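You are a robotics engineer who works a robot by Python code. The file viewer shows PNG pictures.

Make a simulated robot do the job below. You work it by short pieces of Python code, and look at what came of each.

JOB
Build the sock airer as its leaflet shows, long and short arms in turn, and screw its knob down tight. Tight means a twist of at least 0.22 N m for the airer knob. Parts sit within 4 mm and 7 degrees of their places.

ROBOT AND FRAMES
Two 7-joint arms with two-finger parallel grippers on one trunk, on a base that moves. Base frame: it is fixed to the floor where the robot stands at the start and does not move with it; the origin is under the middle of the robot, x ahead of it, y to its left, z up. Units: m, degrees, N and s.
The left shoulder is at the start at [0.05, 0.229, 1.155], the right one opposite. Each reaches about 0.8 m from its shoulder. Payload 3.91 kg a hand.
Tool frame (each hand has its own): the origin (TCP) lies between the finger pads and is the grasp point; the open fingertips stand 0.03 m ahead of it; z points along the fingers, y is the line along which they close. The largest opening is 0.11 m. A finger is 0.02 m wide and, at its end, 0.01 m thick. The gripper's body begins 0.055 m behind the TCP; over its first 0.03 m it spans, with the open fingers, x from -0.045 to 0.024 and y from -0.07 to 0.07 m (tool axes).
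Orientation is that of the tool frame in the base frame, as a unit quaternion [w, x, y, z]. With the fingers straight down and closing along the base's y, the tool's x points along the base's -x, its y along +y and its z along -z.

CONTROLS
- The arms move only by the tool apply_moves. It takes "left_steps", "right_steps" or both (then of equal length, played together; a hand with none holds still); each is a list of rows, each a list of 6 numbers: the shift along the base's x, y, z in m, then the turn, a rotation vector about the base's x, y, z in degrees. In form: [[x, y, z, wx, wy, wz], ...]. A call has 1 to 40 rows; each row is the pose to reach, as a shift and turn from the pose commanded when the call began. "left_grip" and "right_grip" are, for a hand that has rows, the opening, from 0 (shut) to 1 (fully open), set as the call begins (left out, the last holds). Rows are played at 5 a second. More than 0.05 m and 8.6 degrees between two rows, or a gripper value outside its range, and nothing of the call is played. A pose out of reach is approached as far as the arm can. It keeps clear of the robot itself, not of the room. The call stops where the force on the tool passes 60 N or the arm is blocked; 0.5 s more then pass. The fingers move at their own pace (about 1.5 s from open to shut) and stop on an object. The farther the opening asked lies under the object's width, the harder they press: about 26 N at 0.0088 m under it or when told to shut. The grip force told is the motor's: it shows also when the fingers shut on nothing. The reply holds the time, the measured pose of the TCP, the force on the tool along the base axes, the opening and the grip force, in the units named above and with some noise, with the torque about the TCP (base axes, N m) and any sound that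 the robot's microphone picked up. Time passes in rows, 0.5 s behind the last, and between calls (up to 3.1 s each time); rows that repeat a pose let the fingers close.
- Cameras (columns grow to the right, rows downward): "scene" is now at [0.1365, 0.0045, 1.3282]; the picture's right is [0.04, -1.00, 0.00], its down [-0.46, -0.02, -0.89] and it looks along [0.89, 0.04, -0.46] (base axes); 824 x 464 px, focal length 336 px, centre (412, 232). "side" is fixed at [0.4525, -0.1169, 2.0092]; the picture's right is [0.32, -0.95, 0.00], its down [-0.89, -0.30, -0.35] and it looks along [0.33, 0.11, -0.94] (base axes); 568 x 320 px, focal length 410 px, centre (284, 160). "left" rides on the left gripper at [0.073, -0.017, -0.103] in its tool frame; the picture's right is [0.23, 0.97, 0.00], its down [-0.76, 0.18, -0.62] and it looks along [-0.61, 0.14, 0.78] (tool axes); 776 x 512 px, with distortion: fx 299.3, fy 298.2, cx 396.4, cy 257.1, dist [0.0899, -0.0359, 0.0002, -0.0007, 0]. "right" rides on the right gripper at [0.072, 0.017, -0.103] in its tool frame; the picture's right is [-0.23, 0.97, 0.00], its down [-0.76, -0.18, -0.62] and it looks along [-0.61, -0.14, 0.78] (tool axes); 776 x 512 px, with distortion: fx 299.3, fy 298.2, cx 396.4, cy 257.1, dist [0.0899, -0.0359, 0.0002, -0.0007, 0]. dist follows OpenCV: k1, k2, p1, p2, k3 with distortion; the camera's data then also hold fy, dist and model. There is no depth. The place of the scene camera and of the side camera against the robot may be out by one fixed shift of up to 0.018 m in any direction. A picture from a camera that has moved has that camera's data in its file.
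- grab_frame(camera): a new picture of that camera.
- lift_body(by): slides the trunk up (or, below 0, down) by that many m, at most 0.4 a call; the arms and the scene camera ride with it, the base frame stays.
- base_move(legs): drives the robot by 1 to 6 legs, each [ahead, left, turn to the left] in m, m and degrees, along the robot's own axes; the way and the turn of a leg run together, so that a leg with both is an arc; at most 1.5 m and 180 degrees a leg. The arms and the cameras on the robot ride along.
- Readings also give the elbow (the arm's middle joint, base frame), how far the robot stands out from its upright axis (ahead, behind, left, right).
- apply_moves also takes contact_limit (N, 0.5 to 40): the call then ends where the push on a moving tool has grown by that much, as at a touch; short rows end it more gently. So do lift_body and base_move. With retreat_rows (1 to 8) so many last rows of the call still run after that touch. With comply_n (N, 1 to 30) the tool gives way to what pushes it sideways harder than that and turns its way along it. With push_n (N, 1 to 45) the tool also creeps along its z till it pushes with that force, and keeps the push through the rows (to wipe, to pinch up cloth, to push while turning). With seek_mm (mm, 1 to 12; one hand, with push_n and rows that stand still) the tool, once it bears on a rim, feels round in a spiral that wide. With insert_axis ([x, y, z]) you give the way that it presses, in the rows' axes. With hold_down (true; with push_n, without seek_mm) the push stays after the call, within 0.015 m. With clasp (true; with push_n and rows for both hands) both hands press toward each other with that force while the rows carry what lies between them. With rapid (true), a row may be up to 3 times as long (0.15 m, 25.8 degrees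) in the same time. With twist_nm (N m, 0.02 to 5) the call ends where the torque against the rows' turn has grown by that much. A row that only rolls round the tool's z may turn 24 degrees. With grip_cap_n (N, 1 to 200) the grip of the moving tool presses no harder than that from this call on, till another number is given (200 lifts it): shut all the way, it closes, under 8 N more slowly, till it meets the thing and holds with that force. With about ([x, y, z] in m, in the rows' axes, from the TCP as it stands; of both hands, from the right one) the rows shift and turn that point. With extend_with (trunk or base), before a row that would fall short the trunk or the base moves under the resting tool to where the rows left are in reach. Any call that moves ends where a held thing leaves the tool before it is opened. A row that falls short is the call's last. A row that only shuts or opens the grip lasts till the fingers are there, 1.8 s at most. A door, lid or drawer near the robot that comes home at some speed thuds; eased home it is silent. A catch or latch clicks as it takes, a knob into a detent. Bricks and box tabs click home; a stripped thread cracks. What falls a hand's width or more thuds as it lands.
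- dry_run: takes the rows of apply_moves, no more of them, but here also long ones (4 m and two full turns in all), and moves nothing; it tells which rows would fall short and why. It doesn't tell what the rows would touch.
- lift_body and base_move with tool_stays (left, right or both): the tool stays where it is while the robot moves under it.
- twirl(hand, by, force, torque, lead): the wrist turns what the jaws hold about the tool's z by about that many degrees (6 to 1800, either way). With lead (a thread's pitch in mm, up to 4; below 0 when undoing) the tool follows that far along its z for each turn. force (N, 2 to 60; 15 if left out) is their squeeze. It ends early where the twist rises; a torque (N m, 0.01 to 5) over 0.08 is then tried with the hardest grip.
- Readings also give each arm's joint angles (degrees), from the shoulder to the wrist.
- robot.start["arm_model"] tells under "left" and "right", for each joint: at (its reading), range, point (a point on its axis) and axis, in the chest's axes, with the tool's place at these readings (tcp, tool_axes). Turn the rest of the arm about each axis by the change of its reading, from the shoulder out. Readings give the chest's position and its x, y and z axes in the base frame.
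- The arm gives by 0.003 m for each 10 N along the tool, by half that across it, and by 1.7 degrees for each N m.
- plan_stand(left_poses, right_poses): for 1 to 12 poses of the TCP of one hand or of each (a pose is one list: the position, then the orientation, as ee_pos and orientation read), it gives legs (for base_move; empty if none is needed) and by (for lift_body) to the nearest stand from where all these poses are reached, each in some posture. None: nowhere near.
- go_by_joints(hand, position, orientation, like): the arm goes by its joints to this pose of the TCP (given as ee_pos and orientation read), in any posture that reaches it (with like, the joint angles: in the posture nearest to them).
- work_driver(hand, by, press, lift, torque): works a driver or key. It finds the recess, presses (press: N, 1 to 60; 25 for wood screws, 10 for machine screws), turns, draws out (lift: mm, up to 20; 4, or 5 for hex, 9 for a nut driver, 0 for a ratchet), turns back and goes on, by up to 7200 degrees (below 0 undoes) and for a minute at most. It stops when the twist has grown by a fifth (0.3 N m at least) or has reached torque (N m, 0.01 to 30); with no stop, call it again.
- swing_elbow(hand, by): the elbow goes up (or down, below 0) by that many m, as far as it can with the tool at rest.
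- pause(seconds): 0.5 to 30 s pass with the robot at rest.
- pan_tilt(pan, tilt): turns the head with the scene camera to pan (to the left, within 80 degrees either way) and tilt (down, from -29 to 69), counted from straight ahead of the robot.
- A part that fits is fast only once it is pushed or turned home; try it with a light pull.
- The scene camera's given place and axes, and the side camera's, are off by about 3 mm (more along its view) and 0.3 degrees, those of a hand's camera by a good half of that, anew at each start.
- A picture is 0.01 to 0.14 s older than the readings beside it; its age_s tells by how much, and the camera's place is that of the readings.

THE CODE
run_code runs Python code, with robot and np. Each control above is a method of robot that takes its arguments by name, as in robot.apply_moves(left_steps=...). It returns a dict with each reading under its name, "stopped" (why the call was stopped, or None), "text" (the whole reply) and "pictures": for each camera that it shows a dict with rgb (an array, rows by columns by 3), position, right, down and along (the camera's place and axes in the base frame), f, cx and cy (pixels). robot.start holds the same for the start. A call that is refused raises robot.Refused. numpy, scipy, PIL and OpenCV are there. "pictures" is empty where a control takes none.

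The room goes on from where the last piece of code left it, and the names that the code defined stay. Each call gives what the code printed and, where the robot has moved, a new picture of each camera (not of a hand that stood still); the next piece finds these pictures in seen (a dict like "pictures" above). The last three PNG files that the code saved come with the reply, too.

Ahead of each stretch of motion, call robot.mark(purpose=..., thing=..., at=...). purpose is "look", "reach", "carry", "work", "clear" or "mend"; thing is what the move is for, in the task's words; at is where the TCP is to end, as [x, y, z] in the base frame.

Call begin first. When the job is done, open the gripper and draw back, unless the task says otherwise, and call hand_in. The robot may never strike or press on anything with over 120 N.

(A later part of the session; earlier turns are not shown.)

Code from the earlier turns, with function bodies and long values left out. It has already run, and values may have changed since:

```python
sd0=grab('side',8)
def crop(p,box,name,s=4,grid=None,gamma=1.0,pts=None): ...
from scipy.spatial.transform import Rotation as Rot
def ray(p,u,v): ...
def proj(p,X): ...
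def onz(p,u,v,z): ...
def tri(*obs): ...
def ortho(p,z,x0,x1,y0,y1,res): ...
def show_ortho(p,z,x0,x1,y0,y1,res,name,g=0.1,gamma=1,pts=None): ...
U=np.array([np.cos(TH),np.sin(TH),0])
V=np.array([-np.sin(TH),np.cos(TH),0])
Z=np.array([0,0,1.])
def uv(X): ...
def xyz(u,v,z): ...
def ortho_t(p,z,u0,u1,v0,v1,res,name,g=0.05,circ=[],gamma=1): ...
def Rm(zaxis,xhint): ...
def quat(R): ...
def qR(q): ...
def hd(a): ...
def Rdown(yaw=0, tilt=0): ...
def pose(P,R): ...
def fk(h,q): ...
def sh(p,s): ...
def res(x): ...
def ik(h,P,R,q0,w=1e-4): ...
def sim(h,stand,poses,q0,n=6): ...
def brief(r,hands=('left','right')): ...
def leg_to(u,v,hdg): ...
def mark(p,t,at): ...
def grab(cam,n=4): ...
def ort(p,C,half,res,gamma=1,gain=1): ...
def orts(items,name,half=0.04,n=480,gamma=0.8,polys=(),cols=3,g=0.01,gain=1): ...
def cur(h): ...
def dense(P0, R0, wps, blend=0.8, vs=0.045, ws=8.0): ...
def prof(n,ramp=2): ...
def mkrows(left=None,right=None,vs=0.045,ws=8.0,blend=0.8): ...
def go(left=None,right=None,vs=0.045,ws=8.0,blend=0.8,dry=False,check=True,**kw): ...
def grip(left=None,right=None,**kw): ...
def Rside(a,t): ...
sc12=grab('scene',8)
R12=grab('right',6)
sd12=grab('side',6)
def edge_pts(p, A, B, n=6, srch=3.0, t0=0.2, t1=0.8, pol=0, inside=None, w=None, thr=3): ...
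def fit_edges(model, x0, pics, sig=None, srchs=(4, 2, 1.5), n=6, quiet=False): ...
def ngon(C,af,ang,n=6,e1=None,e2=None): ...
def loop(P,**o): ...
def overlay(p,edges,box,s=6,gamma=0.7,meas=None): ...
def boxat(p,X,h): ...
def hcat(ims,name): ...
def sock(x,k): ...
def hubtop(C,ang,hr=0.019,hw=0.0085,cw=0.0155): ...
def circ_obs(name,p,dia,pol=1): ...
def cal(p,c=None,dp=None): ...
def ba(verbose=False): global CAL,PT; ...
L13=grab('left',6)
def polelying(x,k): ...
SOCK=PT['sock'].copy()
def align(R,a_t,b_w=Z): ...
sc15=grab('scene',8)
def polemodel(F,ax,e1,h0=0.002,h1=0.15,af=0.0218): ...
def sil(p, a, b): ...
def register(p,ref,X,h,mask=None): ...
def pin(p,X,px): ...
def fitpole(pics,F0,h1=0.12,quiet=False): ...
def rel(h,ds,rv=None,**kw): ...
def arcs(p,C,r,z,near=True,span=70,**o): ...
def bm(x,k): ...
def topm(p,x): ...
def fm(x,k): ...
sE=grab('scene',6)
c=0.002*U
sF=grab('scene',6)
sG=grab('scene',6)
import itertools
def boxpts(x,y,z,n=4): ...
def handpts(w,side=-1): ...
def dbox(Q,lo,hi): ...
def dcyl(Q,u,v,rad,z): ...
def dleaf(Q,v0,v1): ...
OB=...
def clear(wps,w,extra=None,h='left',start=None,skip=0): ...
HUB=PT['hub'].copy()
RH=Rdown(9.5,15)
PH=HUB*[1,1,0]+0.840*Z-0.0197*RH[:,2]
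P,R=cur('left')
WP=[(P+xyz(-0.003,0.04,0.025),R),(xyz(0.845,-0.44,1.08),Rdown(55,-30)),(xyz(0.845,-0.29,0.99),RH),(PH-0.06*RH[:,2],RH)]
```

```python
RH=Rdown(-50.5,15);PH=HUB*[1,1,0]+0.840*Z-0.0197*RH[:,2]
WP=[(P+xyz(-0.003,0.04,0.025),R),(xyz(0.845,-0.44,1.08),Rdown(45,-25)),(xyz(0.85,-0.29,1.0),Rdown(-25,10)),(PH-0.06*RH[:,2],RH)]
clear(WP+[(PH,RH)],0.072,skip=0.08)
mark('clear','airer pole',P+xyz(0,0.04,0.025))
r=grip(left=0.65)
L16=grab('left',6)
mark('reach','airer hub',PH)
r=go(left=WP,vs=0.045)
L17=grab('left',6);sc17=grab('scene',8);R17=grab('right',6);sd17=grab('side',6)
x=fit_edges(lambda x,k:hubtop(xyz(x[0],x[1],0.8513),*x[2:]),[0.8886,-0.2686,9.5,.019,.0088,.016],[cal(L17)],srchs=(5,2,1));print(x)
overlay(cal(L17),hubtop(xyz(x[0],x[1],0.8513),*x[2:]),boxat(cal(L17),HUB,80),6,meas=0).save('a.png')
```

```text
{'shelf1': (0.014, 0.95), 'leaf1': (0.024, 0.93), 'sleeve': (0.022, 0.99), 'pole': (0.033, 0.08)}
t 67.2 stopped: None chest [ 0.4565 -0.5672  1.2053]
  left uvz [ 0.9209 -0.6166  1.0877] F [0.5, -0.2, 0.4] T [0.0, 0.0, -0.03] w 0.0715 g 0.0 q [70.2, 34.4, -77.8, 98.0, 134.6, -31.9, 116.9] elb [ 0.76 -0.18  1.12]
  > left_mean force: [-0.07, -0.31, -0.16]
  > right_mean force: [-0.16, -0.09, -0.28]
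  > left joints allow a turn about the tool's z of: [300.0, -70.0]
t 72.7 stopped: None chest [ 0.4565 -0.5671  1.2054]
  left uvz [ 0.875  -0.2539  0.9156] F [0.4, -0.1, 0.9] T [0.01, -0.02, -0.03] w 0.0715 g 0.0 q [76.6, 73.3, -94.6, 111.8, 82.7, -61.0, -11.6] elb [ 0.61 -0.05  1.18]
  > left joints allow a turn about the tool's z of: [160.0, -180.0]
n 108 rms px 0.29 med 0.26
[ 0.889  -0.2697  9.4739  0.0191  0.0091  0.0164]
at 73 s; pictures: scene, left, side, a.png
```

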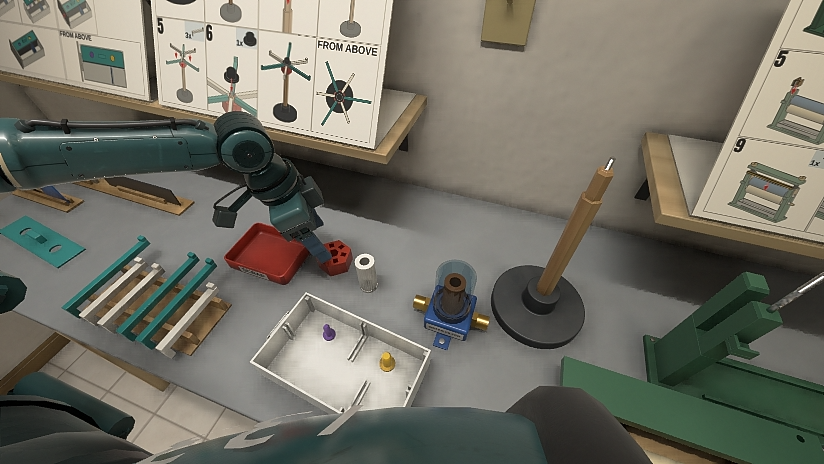

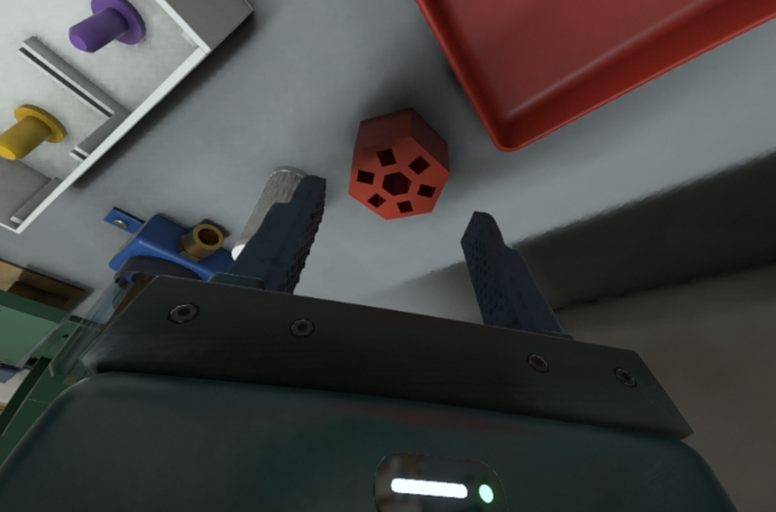

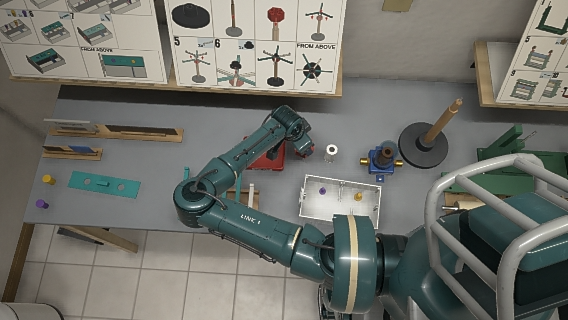

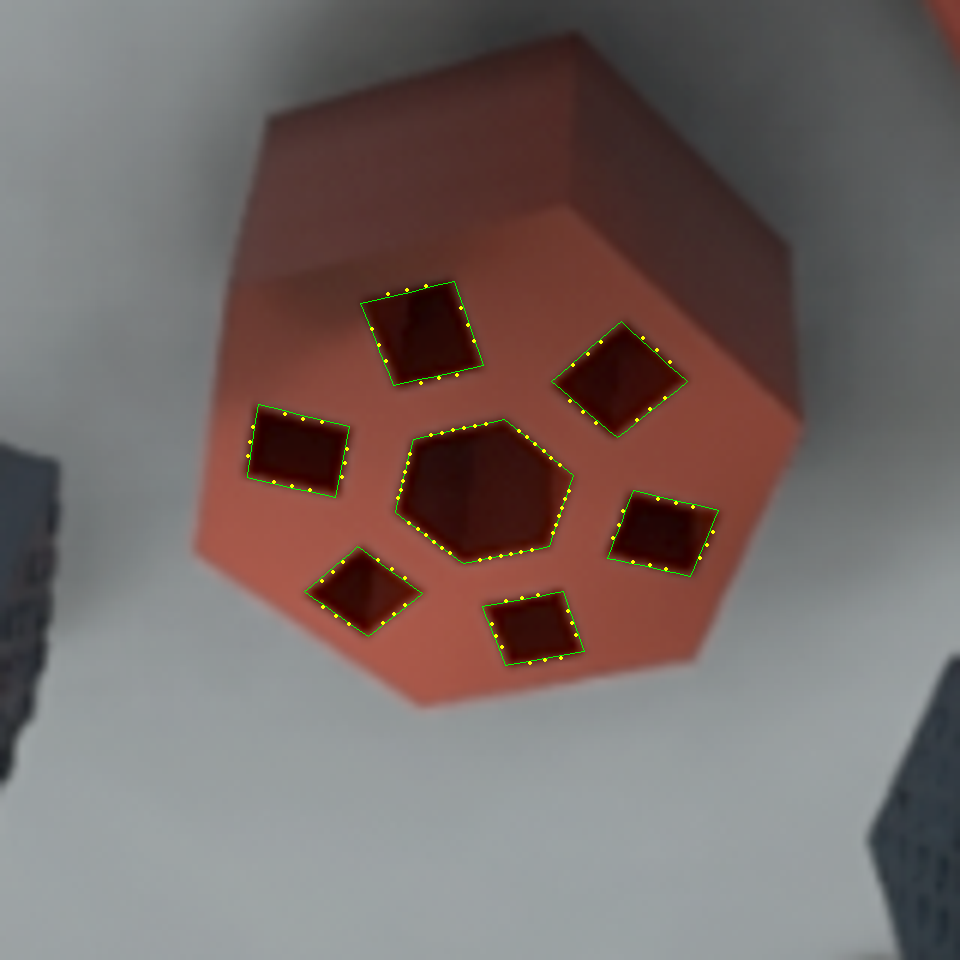

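```python
mark('reach','airer hub',PH)
r=go(left=[(PH+xyz(0.0003,-0.0008,0),RH)],vs=0.02)
if np.abs(r['left_force']).max()<4: r=grip(left=0)
L18=grab('left',6);HG_P,HG_R=cur('left')
def rect(C,a,wr,wt,Rr=np.eye(3)): e1,e2=Rr@hd(a),Rr@hd(a+90);return [C+e1*wr/2*i+e2*wt/2*j for i,j in ((1,1),(-1,1),(-1,-1),(1,-1))]
def hubtop(C,ang,hr=0.019,wr=0.0088,wt=0.0093,cw=0.0163,Rr=np.eye(3),holes=range(6),centre=True):
    E=loop(ngon(C,cw,ang,6,Rr@U,Rr@V),pol=1,w=[1,0,0]) if centre else []
    for i in holes: a=ang+30+60*i;E+=loop(rect(C+hr*Rr@hd(a),a,wr,wt,Rr),pol=1,w=[1,0,0],n=3,t0=.3,t1=.7)
    return E
print(fit_edges(lambda x,k:hubtop(xyz(x[0],x[1],0.8513),*x[2:]),[0.889,-0.2697,9.5,.019,.0088,.0093,.016],[cal(L17)],srchs=(2,1)))
def tiltR(a,b): return Rot.from_rotvec(np.radians(a)*V-np.radians(b)*U).as_matrix()   # top leans to +U by a, to +V by b
hm=lambda x,k:hubtop(xyz(*x[:3]),x[3],Rr=tiltR(x[4],x[5]))
x=fit_edges(hm,[0.889,-0.269,0.8513,9.5,0,0],[cal(L18)],sig=[1,1,1,10,.3,.3],srchs=(7,4,2,1));print(x)
overlay(cal(L18),hm(x,0),boxat(cal(L18),HUB,100),4,meas=0).save('a.png')
HUB_T=HG_R.T@(xyz(*x[:3])-HG_P);HUB_RT=HG_R.T@Rot.from_rotvec(np.radians(x[3])*Z).as_matrix();print(HUB_T)
# the free pole
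register(sc17,sc12,SOCK,55);register(R17,R12,SOCK,65);register(sd17,sd12,SOCK,28)
def fitstand(pics,zmax=1.068,name='b.png',x0=(0,0)):
    cp=[cal(p) for p in pics]
    def m(x,k):
        ax=Z+x[2]*U+x[3]*V;F=SOCK+xyz(x[0],x[1],0)
        h1=(min(zmax,1.02) if pics[k]['cam']=='right' else zmax)-SOCK[2]
        a,b=polemodel(F,ax/np.linalg.norm(ax),hd(0.6),0.005,h1,x[4]);s,f=sil(cp[k],a,b)
        return [(a[i],b[i],dict(inside=F+h1/2*ax,n=30,t0=0,t1=1,pol=-1,w=[1,0,-1],thr=2)) for i in s]
    x=fit_edges(m,[0,0,*x0,0.0213],cp,sig=[.001,.001,1,1,.0005],srchs=(4,2,1.5))
    if name: hcat([overlay(p,m(x,k),boxat(p,SOCK+0.13*Z,80),3,meas=k) for k,p in enumerate(cp)],name)
    return x
xp=fitstand([sc17,R17,sd17]);print(xp)
def pole_at(xp,z): return SOCK+xyz(xp[0]+xp[2]*(z-SOCK[2]),xp[1]+xp[3]*(z-SOCK[2]),z-SOCK[2])
print(uv(pole_at(xp,1.112)))
```

```text
t 74.1 stopped: None chest [ 0.4568 -0.5669  1.2034]
  left uvz [ 0.8847 -0.2644  0.8601] F [-0.4, -0.9, -0.1] T [-0.02, -0.02, 0.01] w 0.0715 g 0.2 q [73.4, 67.5, -100.0, 105.8, 79.4, -52.9, -10.9] elb [ 0.64 -0.06  1.16]
  > left joints allow a turn about the tool's z of: [160.0, -180.0]
t 75.1 stopped: None chest [ 0.4567 -0.5669  1.2034]
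  left uvz [ 0.8845 -0.2646  0.8599] F [0.7, 0.2, 0.4] T [0.02, -0.03, -0.02] w 0.0554 g 26.1 q [73.3, 67.6, -100.0, 106.2, 78.7, -52.6, -10.3] elb [ 0.63 -0.06  1.16]
  > left_mean force: [-0.14, -0.1, 0.12]
  > right_mean force: [0.21, -0.14, -0.45]
  > left joints allow a turn about the tool's z of: [160.0, -180.0]
n 108 rms px 0.07 med 0.06
[ 0.8891 -0.2697  9.5007  0.0191  0.0096  0.0086  0.0164]
n 108 rms px 0.53 med 0.47
[ 0.8889 -0.2685  0.8512  9.1421  0.0986 -0.0224]
[-0.0034  0.0009  0.0099]
scene cc 0.99 [0.2711 0.2744] [-0.0003  0.0002 -0.0002]
right cc 0.99 [-0.324  -0.1336] [ 0.0003 -0.0003 -0.0002]
side cc 1.00 [0.0157 0.0098] [-0.0001 -0.0001 -0.    ]
n 178 rms px 0.16 med 0.11
[-0.0001  0.0001 -0.0023  0.0016  0.0212]
[ 0.9195 -0.6357  1.112 ]
at 75 s; pictures: scene, left, side, a.png, b.png
```

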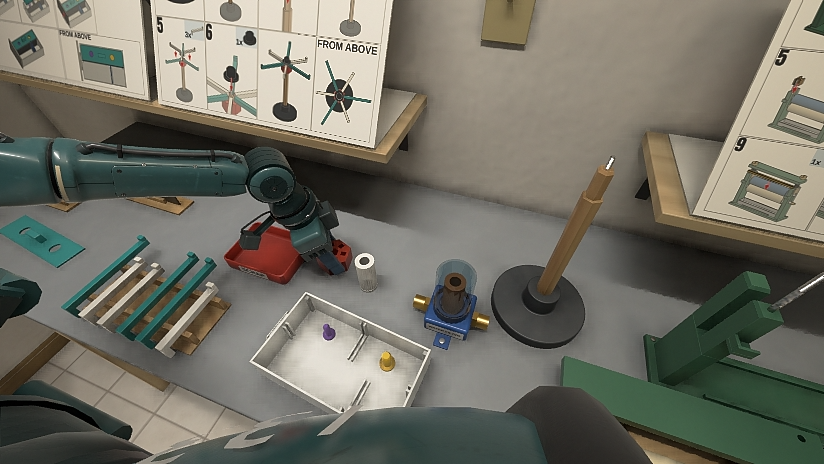

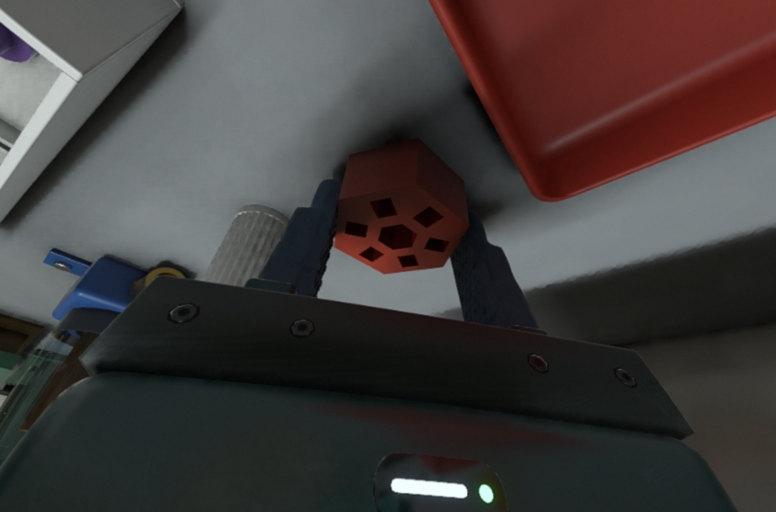

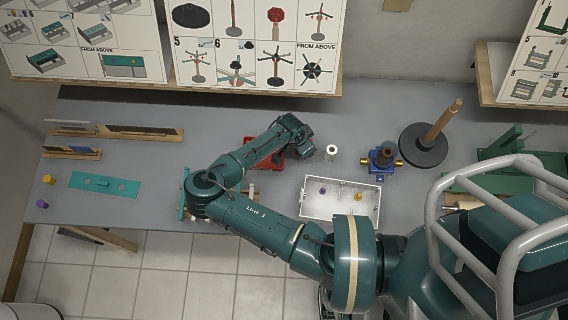

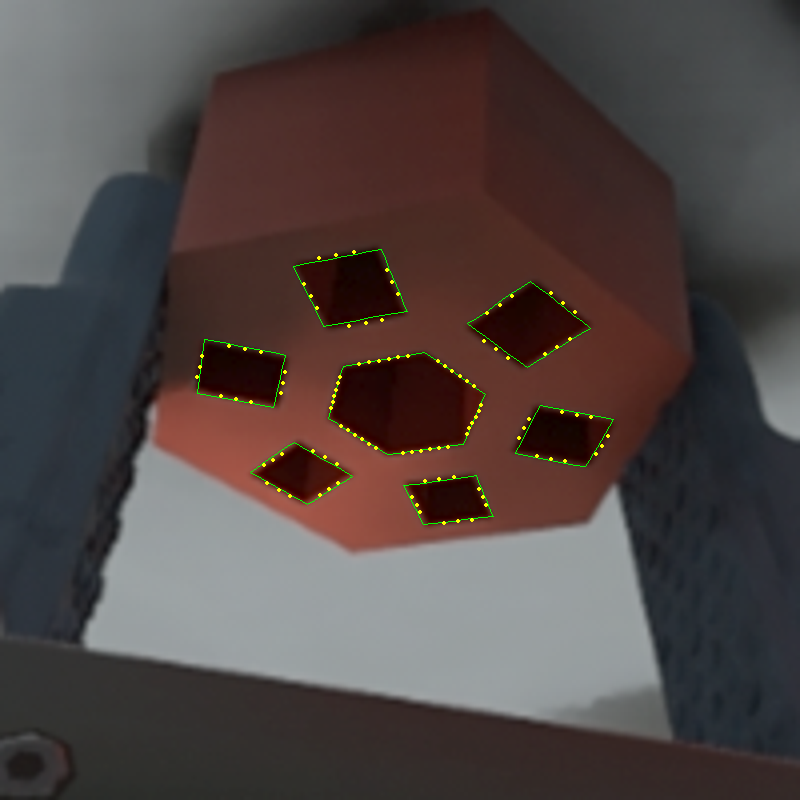

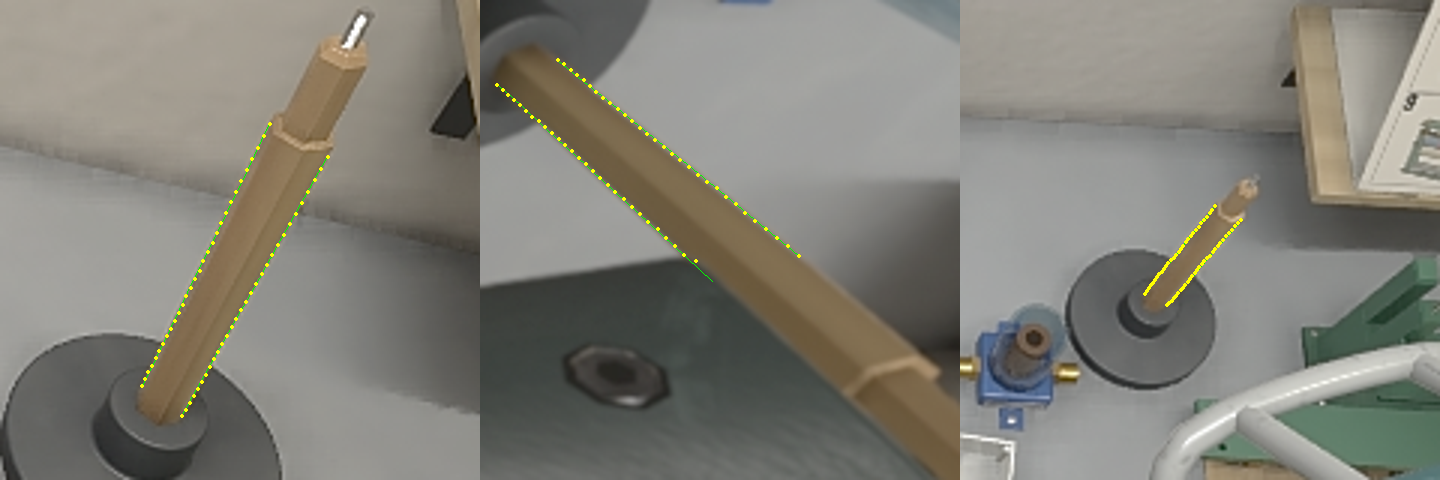

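```python
hubtop.__defaults__=(0.019,0.0095,0.0085,0.0163,np.eye(3),range(6),True)
x=fit_edges(hm,x,[cal(L18)],sig=[1,1,1,10,.3,.3],srchs=(2,1));print(x)
HUB_T=HG_R.T@(xyz(*x[:3])-HG_P);HANG=x[3]
Rz=lambda a:Rot.from_rotvec(np.radians(a)*Z).as_matrix()
RHP=Rz(0.5-HANG)@HG_R;TOP=xyz(0.9198,-0.636,0)
PHP=TOP+1.150*Z-RHP@HUB_T
WP=[(HG_P+xyz(-0.02,0.008,0.07),RH),(xyz(0.845,-0.33,1.05),RH),(PHP+xyz(-0.02,0.06,0.045),RHP),(PHP+0.04*Z,RHP),(PHP,RHP)]
hp=(np.array(ngon(np.zeros(3),0.056,HANG)+ngon(-0.03*Z,0.056,HANG))@HG_R)+HUB_T
clear(WP,0.056,hp)
mark('carry','airer hub',PHP-0.047*Z)
r=go(left=WP,vs=0.04,blend=0.6)
L19=grab('left',6);sc19=grab('scene',8);R19=grab('right',6);sd19=grab('side',6)
```

```text
n 108 rms px 0.19 med 0.11
[ 0.889  -0.2686  0.8511  9.1943  0.0958 -0.04  ]
{'shelf1': (0.018, 0.07), 'leaf1': (0.027, 0.12), 'sleeve': (0.026, 0.0), 'pole': (0.015, 0.97)}
t 79.2 stopped: None chest [ 0.4574 -0.5683  1.2052]
  left uvz [ 0.9171 -0.6324  1.1603] F [0.1, -0.1, -0.5] T [0.01, 0.01, 0.03] w 0.0554 g 25.6 q [105.3, 8.8, -84.3, 83.4, 99.7, -85.2, 17.1] elb [ 0.8  -0.31  1.29]
  > left joints allow a turn about the tool's z of: [190.0, -160.0]
at 79 s; pictures: scene, left, side
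```

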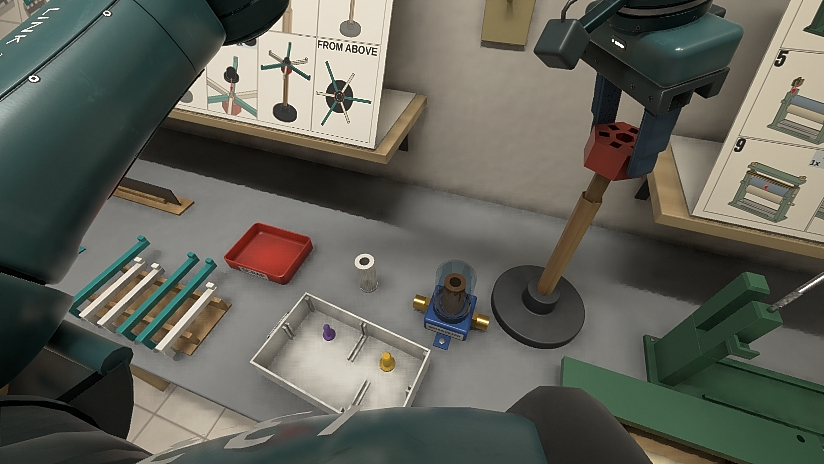

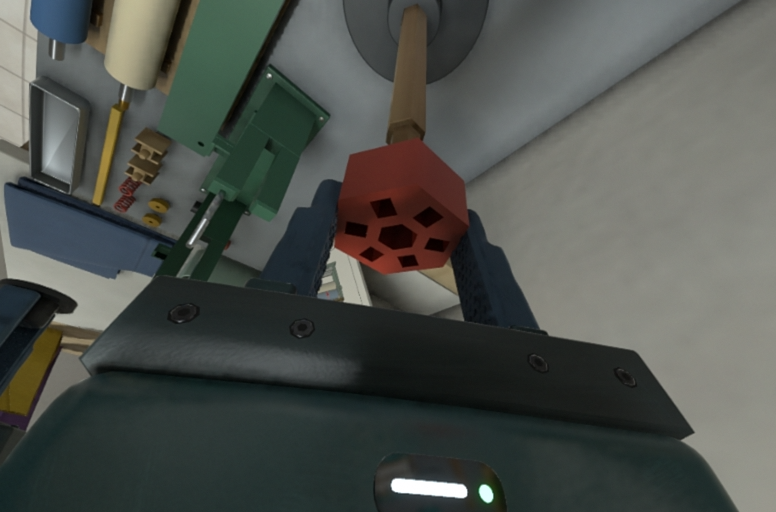

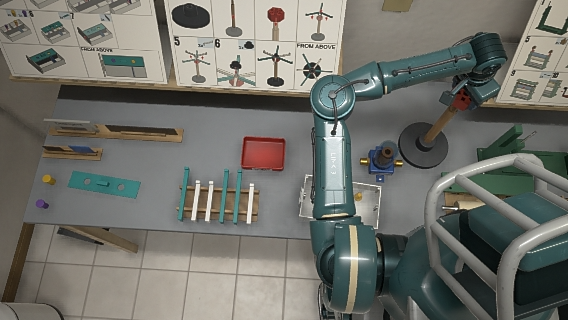

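```python
def lateral_pole(p,z0=0.99,z1=1.066):
    d=(TOP-p['position'])*[1,1,0];d/=np.linalg.norm(d);e=np.cross(Z,d)
    def m(x,k):
        T=TOP+1.112*Z+e*x[0];ax=Z+e*x[1]
        a,b=polemodel(T,ax,hd(0.6),z0-1.112,z1-1.112,x[2]);s,f=sil(p,a,b)
        return [(a[i],b[i],dict(inside=T-.08*ax,n=30,t0=0,t1=1,pol=-1,w=[1,0,-1],thr=1.5)) for i in s]
    x=fit_edges(m,[0,0,0.0214],[p],sig=[1,.002,.001],srchs=(5,2,1.5));return e,x,m(x,0)
A=[];b=[];ims=[]
for p in (L19,sc19):
    c=cal(p);e,xl,E=lateral_pole(c)
    xh=fit_edges(hm,[0.9198,-0.636,1.151,0.5,0,0],[c],sig=[1,1,1 if p is L19 else .001,10,.3,.3],srchs=(5,3,2,1) if p is L19 else (2,1.5,1))
    off=(xyz(*xh[:3])-TOP)@e-xl[0];print(p['cam'],xl,xh,'hub-pole lateral mm',off*1000,uv(e));A.append(uv(e)[:2]);b.append(off)
    ims.append(overlay(c,E+hm(xh,0),boxat(c,TOP+1.11*Z,120 if p is L19 else 60),3 if p is L19 else 6))
print(np.linalg.solve(A,b)*1000);hcat(ims,'a.png')
crop(R19,(560,150,776,400),'b.png',4,10,0.7)
```

```text
n 60 rms px 0.11 med 0.07
n 108 rms px 0.17 med 0.12
left [-0.0007  0.0011  0.0215] [ 0.9205 -0.6381  1.1507  0.7885  0.2766 -0.2269] hub-pole lateral mm -0.12782393520669463 [ 0.7513  0.66   -0.    ]
n 60 rms px 0.09 med 0.05
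n 88 rms px 0.11 med 0.07
scene [-0.0001  0.0004  0.0214] [ 0.9223 -0.638   1.1509  1.0831  0.0491 -0.0579] hub-pole lateral mm -1.1666047074191763 [ 0.2654  0.9641 -0.    ]
[ 1.1776 -1.5342]
at 79 s; pictures: a.png, b.png
```

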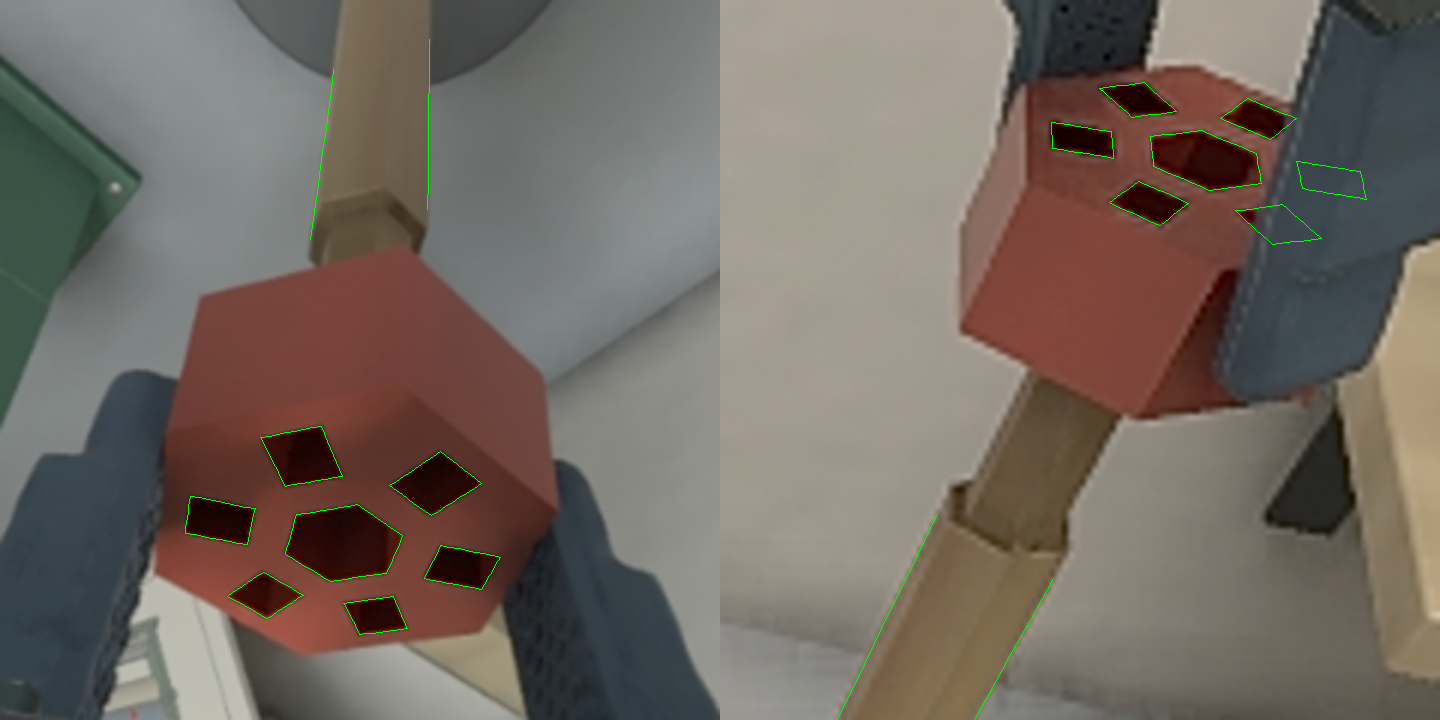

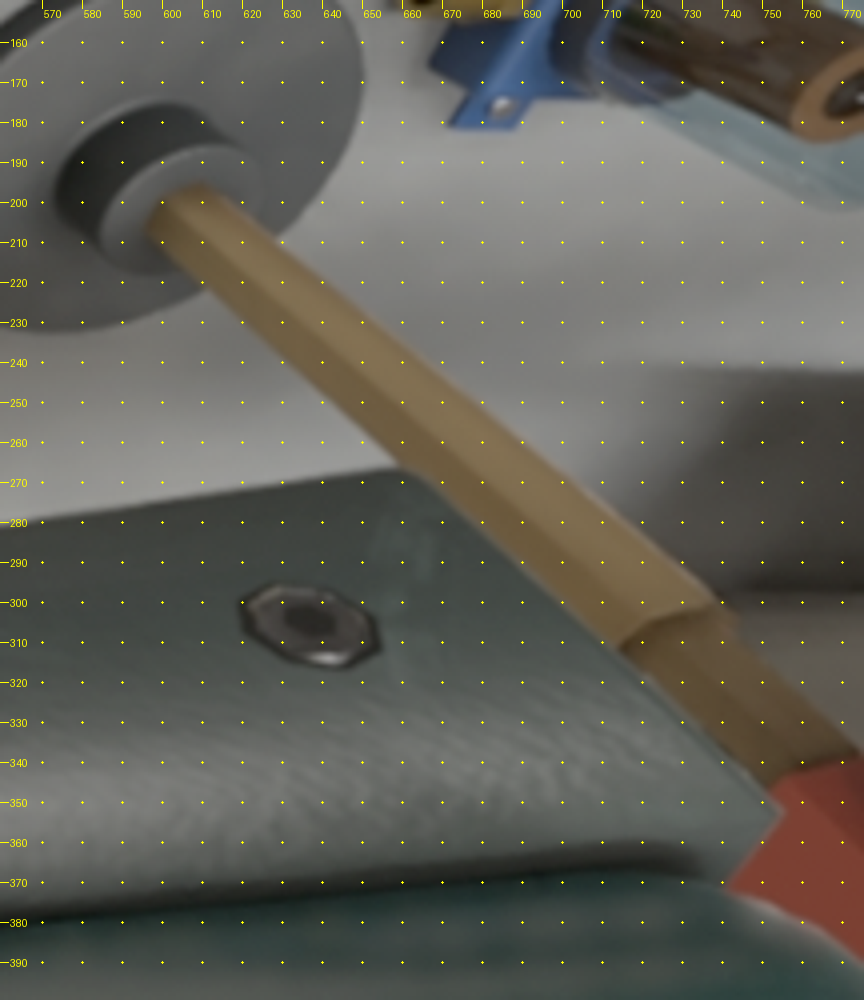

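```python
c=xyz(-0.00105,0.0014,0)
r=rel('left',[c-z*Z for z in [0.003]+list(np.arange(0.008,0.0541,0.005))],contact_limit=5)
L20=grab('left',6);sc20=grab('scene',6)
xh=fit_edges(hm,[*uv(cur('left')[0]+cur('left')[1]@HUB_T),0.5,0,0],[cal(L20)],sig=[1,1,1,10,.3,.3],srchs=(5,3,2,1));print(xh)
```

```text
t 82.1 stopped: stopped in row 11 (left hand): the force on the tool changed by as much as was asked; the commanded pose now lies on the row's line, as far along as the tool got chest [ 0.4572 -0.5683  1.2051]
  left uvz [ 0.918  -0.6299  1.1119] F [-0.6, -0.2, 1.0] T [-0.02, -0.03, 0.01] w 0.0554 g 25.6 q [100.6, 10.2, -86.7, 87.4, 95.3, -81.4, 18.8] elb [ 0.81 -0.3   1.26]
  > left joints allow a turn about the tool's z of: [190.0, -150.0]
  > stopped in row 11 (left hand): the force on the tool changed by as much as was asked; the commanded pose now lies on the row's line, as far along as the tool got
n 90 rms px 0.30 med 0.14
[ 0.92   -0.6355  1.1044  0.8502  0.2307 -0.1924]
at 82 s; pictures: scene, left, side
```

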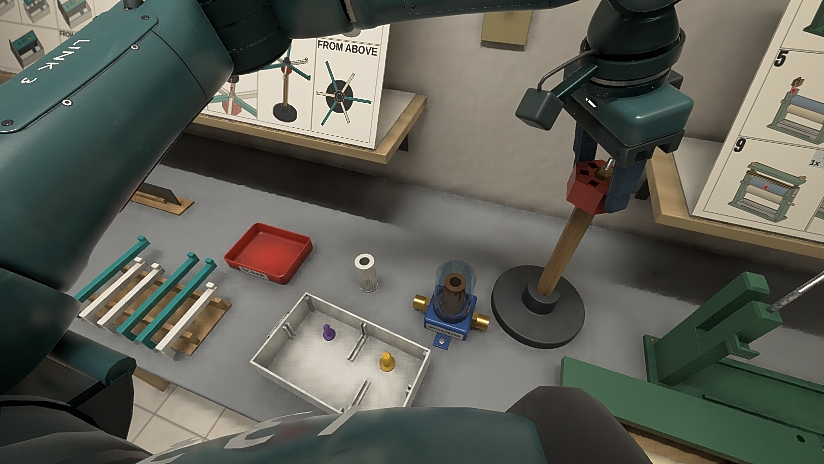

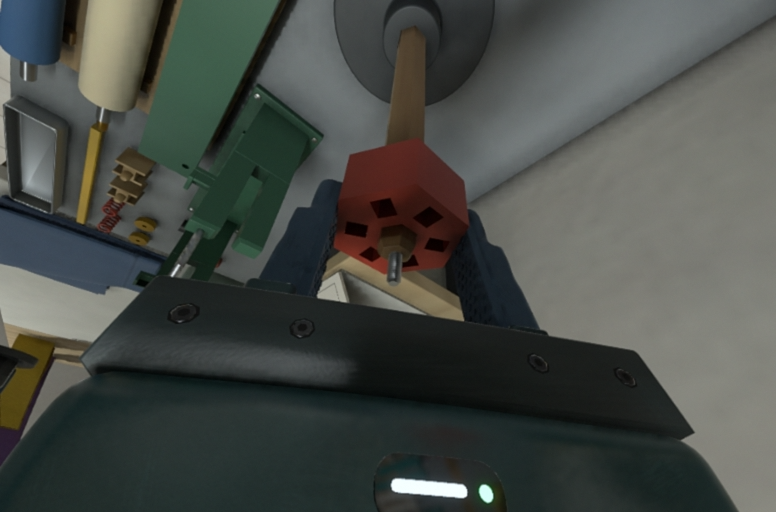

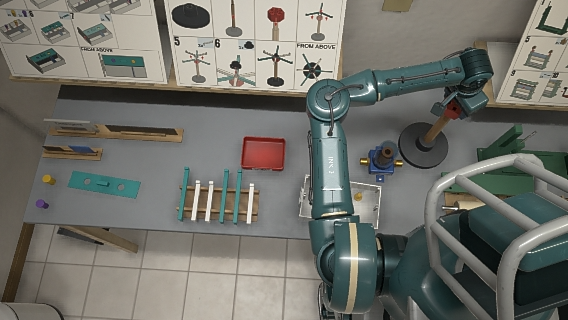

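```python
mark('work','airer hub (press home)',cur('left')[0])
r=rel('left',[-z*Z for z in (0.002,0.004,0.005,0.002,0)])
mark('clear','airer hub',cur('left')[0]+0.06*Z)
r=grip(left=0.65)
L21=grab('left',6)
xh=fit_edges(hm,xh,[cal(L21)],sig=[1,1,1,10,.3,.3],srchs=(5,3,2,1));print(xh)
def armframe(x): return xyz(*x[:3]),hd(x[3]),hd(x[3]+90)
def armtop(x,L,w=0.012,teal=True):
    O,a,b=armframe(x);o=dict(pol=-1,w=[-1,.5,.5]) if teal else dict(pol=-1)
    return [(O+s*b*w/2+0.004*a,O+s*b*w/2+(L-0.015)*a,dict(inside=O+a*L/2,n=25,t0=0,t1=1,**o)) for s in (1,-1)]+[(O-b*w/2,O+b*w/2,dict(inside=O+a*L/2,n=3,**o))]
ARM={}
for i,(v,L) in enumerate([(0.0695,.15),(0.0323,.115),(-0.006,.115),(-0.045,.15),(-0.0835,.15),(-0.1225,.115)],1):
    x=fit_edges(lambda x,k:armtop([x[0],x[1],0.861,x[2]],L,x[3],L>.14),[0.637,v,0,.013],[cal(sd0)],srchs=(2,1.5),quiet=True);ARM[i]=x;print(i,x)
orts([(sd0,xyz(.70,-.025,.853)),(sc15,xyz(.70,-.025,.853))],'a.png',half=0.12,n=760,g=0.02)
crop(L13,(620,150,776,250),'b.png',8,10,0.7)
```

```text
t 83.3 stopped: None chest [ 0.4574 -0.5683  1.205 ]
  left uvz [ 0.9178 -0.6295  1.1119] F [0.5, -0.7, -0.1] T [0.01, -0.01, -0.01] w 0.0554 g 25.8 q [100.5, 10.3, -86.6, 87.5, 95.2, -81.5, 18.9] elb [ 0.81 -0.3   1.26]
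  > left joints allow a turn about the tool's z of: [190.0, -150.0]
t 83.9 stopped: None chest [ 0.4574 -0.5683  1.2051]
  left uvz [ 0.9177 -0.6294  1.1119] F [-0.2, -0.3, -0.4] T [0.0, 0.01, 0.01] w 0.0713 g 0.1 q [100.5, 10.3, -86.6, 87.5, 95.2, -81.5, 18.9] elb [ 0.81 -0.3   1.26]
  > left_mean force: [0.02, 0.38, 0.08]
  > right_mean force: [-0.14, -0.1, -0.03]
  > left joints allow a turn about the tool's z of: [190.0, -150.0]
n 89 rms px 0.27 med 0.13
[ 0.9199 -0.6359  1.1046  0.8779  0.2299 -0.1617]
1 [0.6355 0.0718 0.3673 0.0123]
2 [0.6367 0.0335 0.2877 0.0124]
3 [ 0.6364 -0.0056  0.3538  0.0121]
4 [ 0.6357 -0.0449  0.1554  0.0125]
5 [ 0.6354 -0.0842  0.2959  0.0124]
6 [ 0.637  -0.1232  0.2426  0.012 ]
at 84 s; pictures: scene, left, side, a.png, b.png
```

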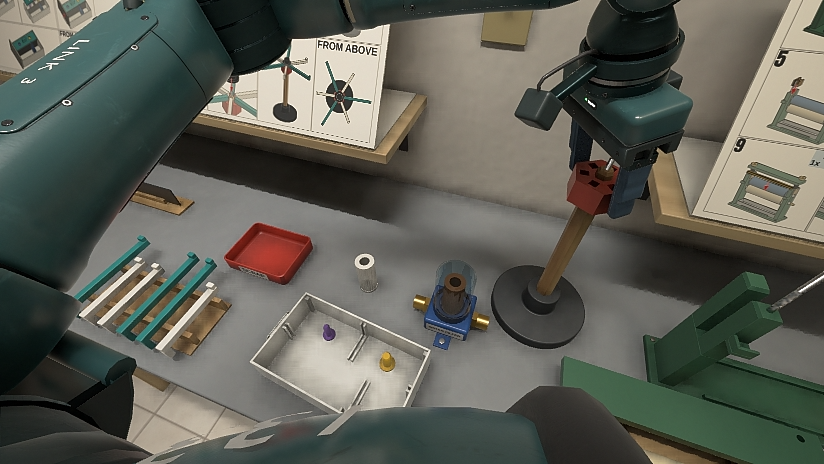

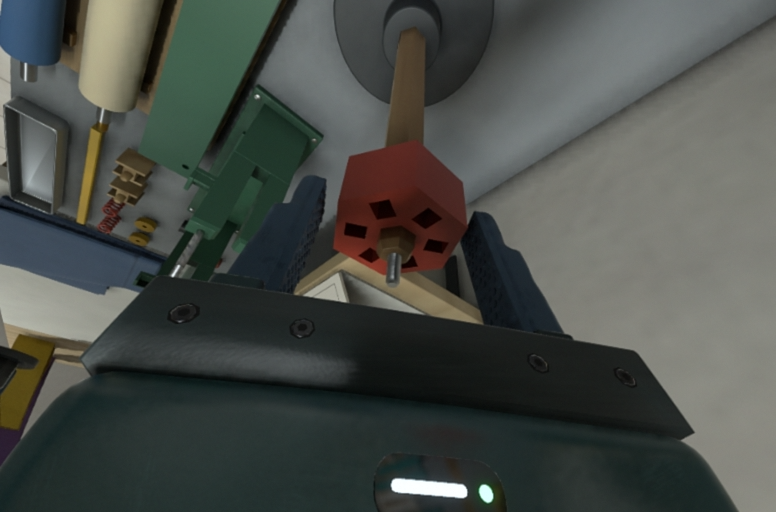

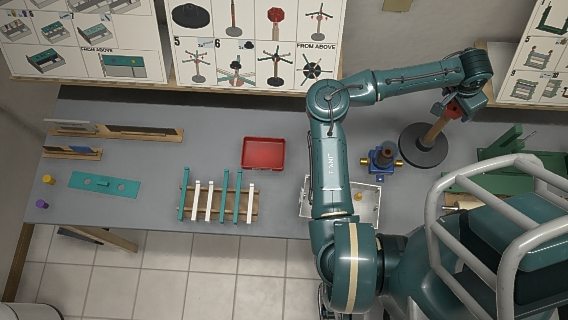

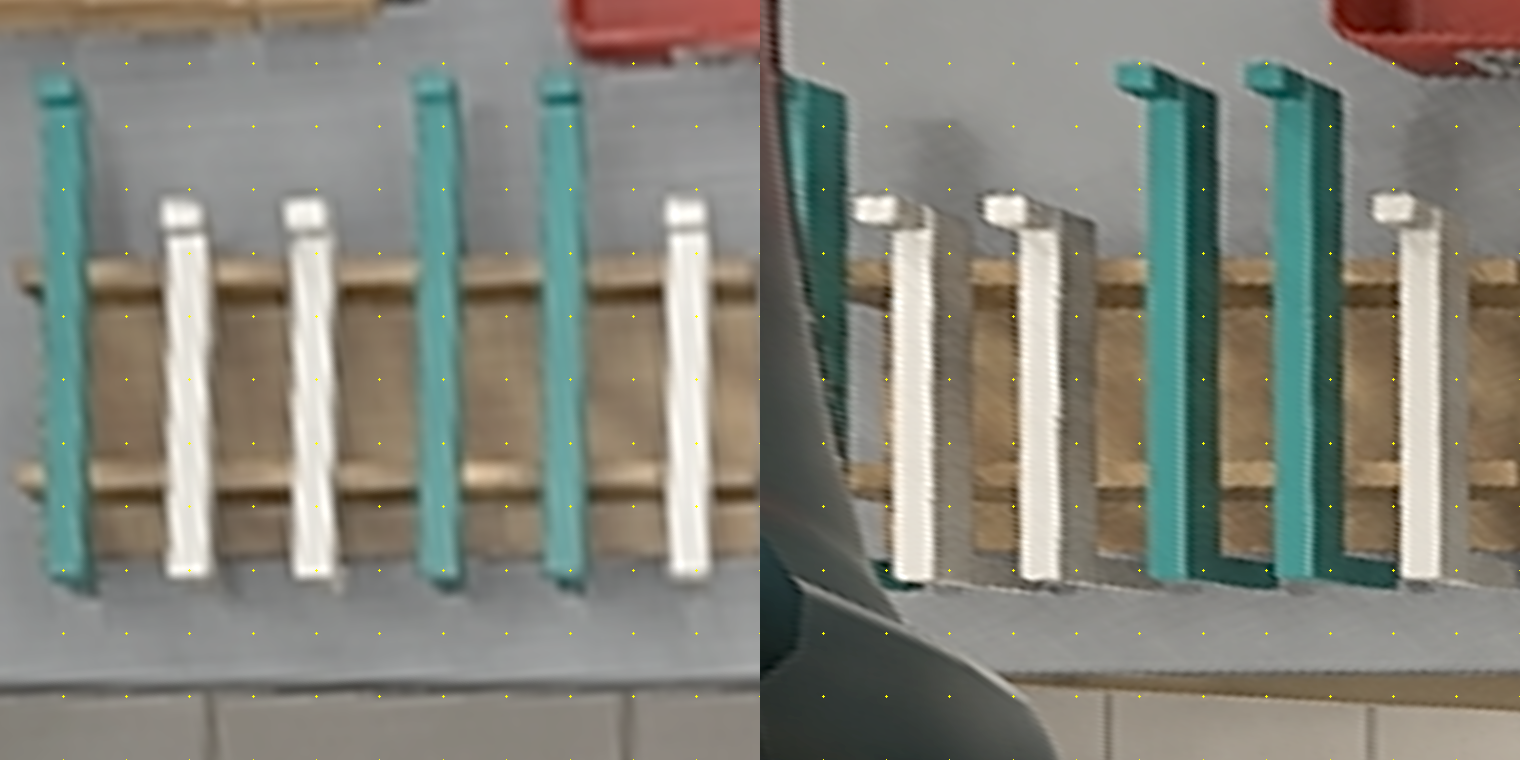

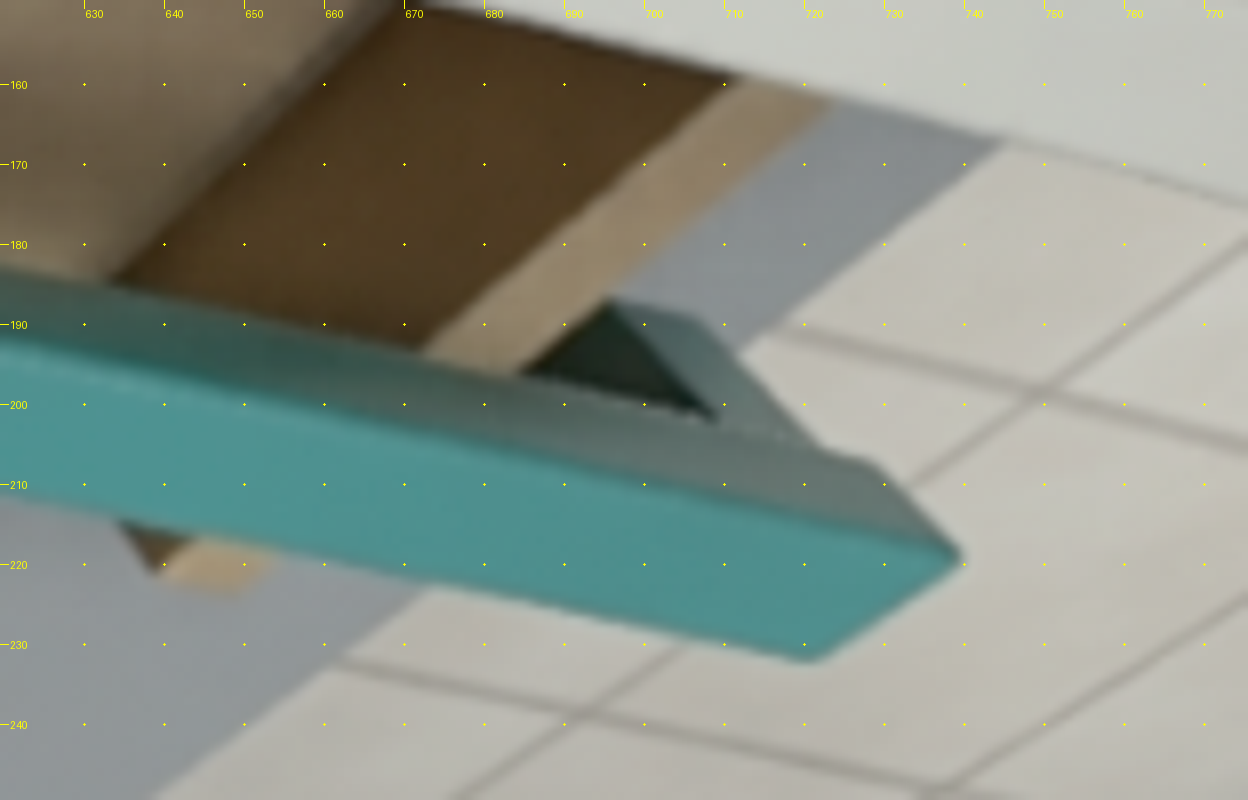

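```python
HUBX=xh.copy()
def pickpose(i):
    x=ARM[i];R=Rdown(x[2],15);G=xyz(x[0],x[1],0.857)+0.054*hd(x[2]);return G-0.0207*R[:,2],R
PG,RG=pickpose(5);P,R=cur('left')
WP=[(P+0.065*Z,R),(xyz(0.82,-0.36,1.14),Rdown(-30,15)),(PG+xyz(0,-0.03,0.12),RG),(PG-0.045*RG[:,2],RG)]
clear(WP,0.06,skip=0.05)
mark('reach','first long arm',PG)
rows=mkrows(left=WP);print(len(rows['left_steps']),np.round(rows['left_steps'][:5],3))
r=go(left=WP[:1],vs=0.05)
r=go(left=WP[1:],left_grip=0.26)
L22=grab('left',6);sc22=grab('scene',8);sd22=grab('side',6)
crop(L22,(280,40,520,300),'a.png',4,10,0.7)
```

```text
{'pole': (0.014, 0.07)}
19 [[-0.001  0.001  0.013 -0.     0.     0.113]
 [-0.003  0.005  0.037 -0.002  0.     0.618]
 [-0.016  0.023  0.056 -0.01   0.001  2.897]
 [-0.039  0.055  0.056 -0.022  0.003  6.839]
 [-0.064  0.091  0.051 -0.037  0.005 11.266]]
t 85.0 stopped: None chest [ 0.4574 -0.5683  1.2051]
  left uvz [ 0.9169 -0.6317  1.177 ] F [0.2, -0.2, -0.1] T [-0.01, -0.02, -0.03] w 0.0713 g 0.1 q [105.6, 8.4, -81.6, 82.1, 99.7, -88.1, 16.7] elb [ 0.8  -0.31  1.29]
  > left joints allow a turn about the tool's z of: [180.0, -160.0]
t 89.0 stopped: None chest [ 0.4574 -0.5683  1.2048]
  left uvz [ 0.6709 -0.083   0.9189] F [-0.2, 0.6, 0.5] T [-0.01, -0.01, 0.03] w 0.0289 g 0.1 q [91.8, 126.6, -113.6, 129.0, 73.5, -58.7, 5.1] elb [ 0.33 -0.08  1.19]
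  > left joints allow a turn about the tool's z of: [180.0, -180.0]
at 89 s; pictures: scene, left, side, a.png
```

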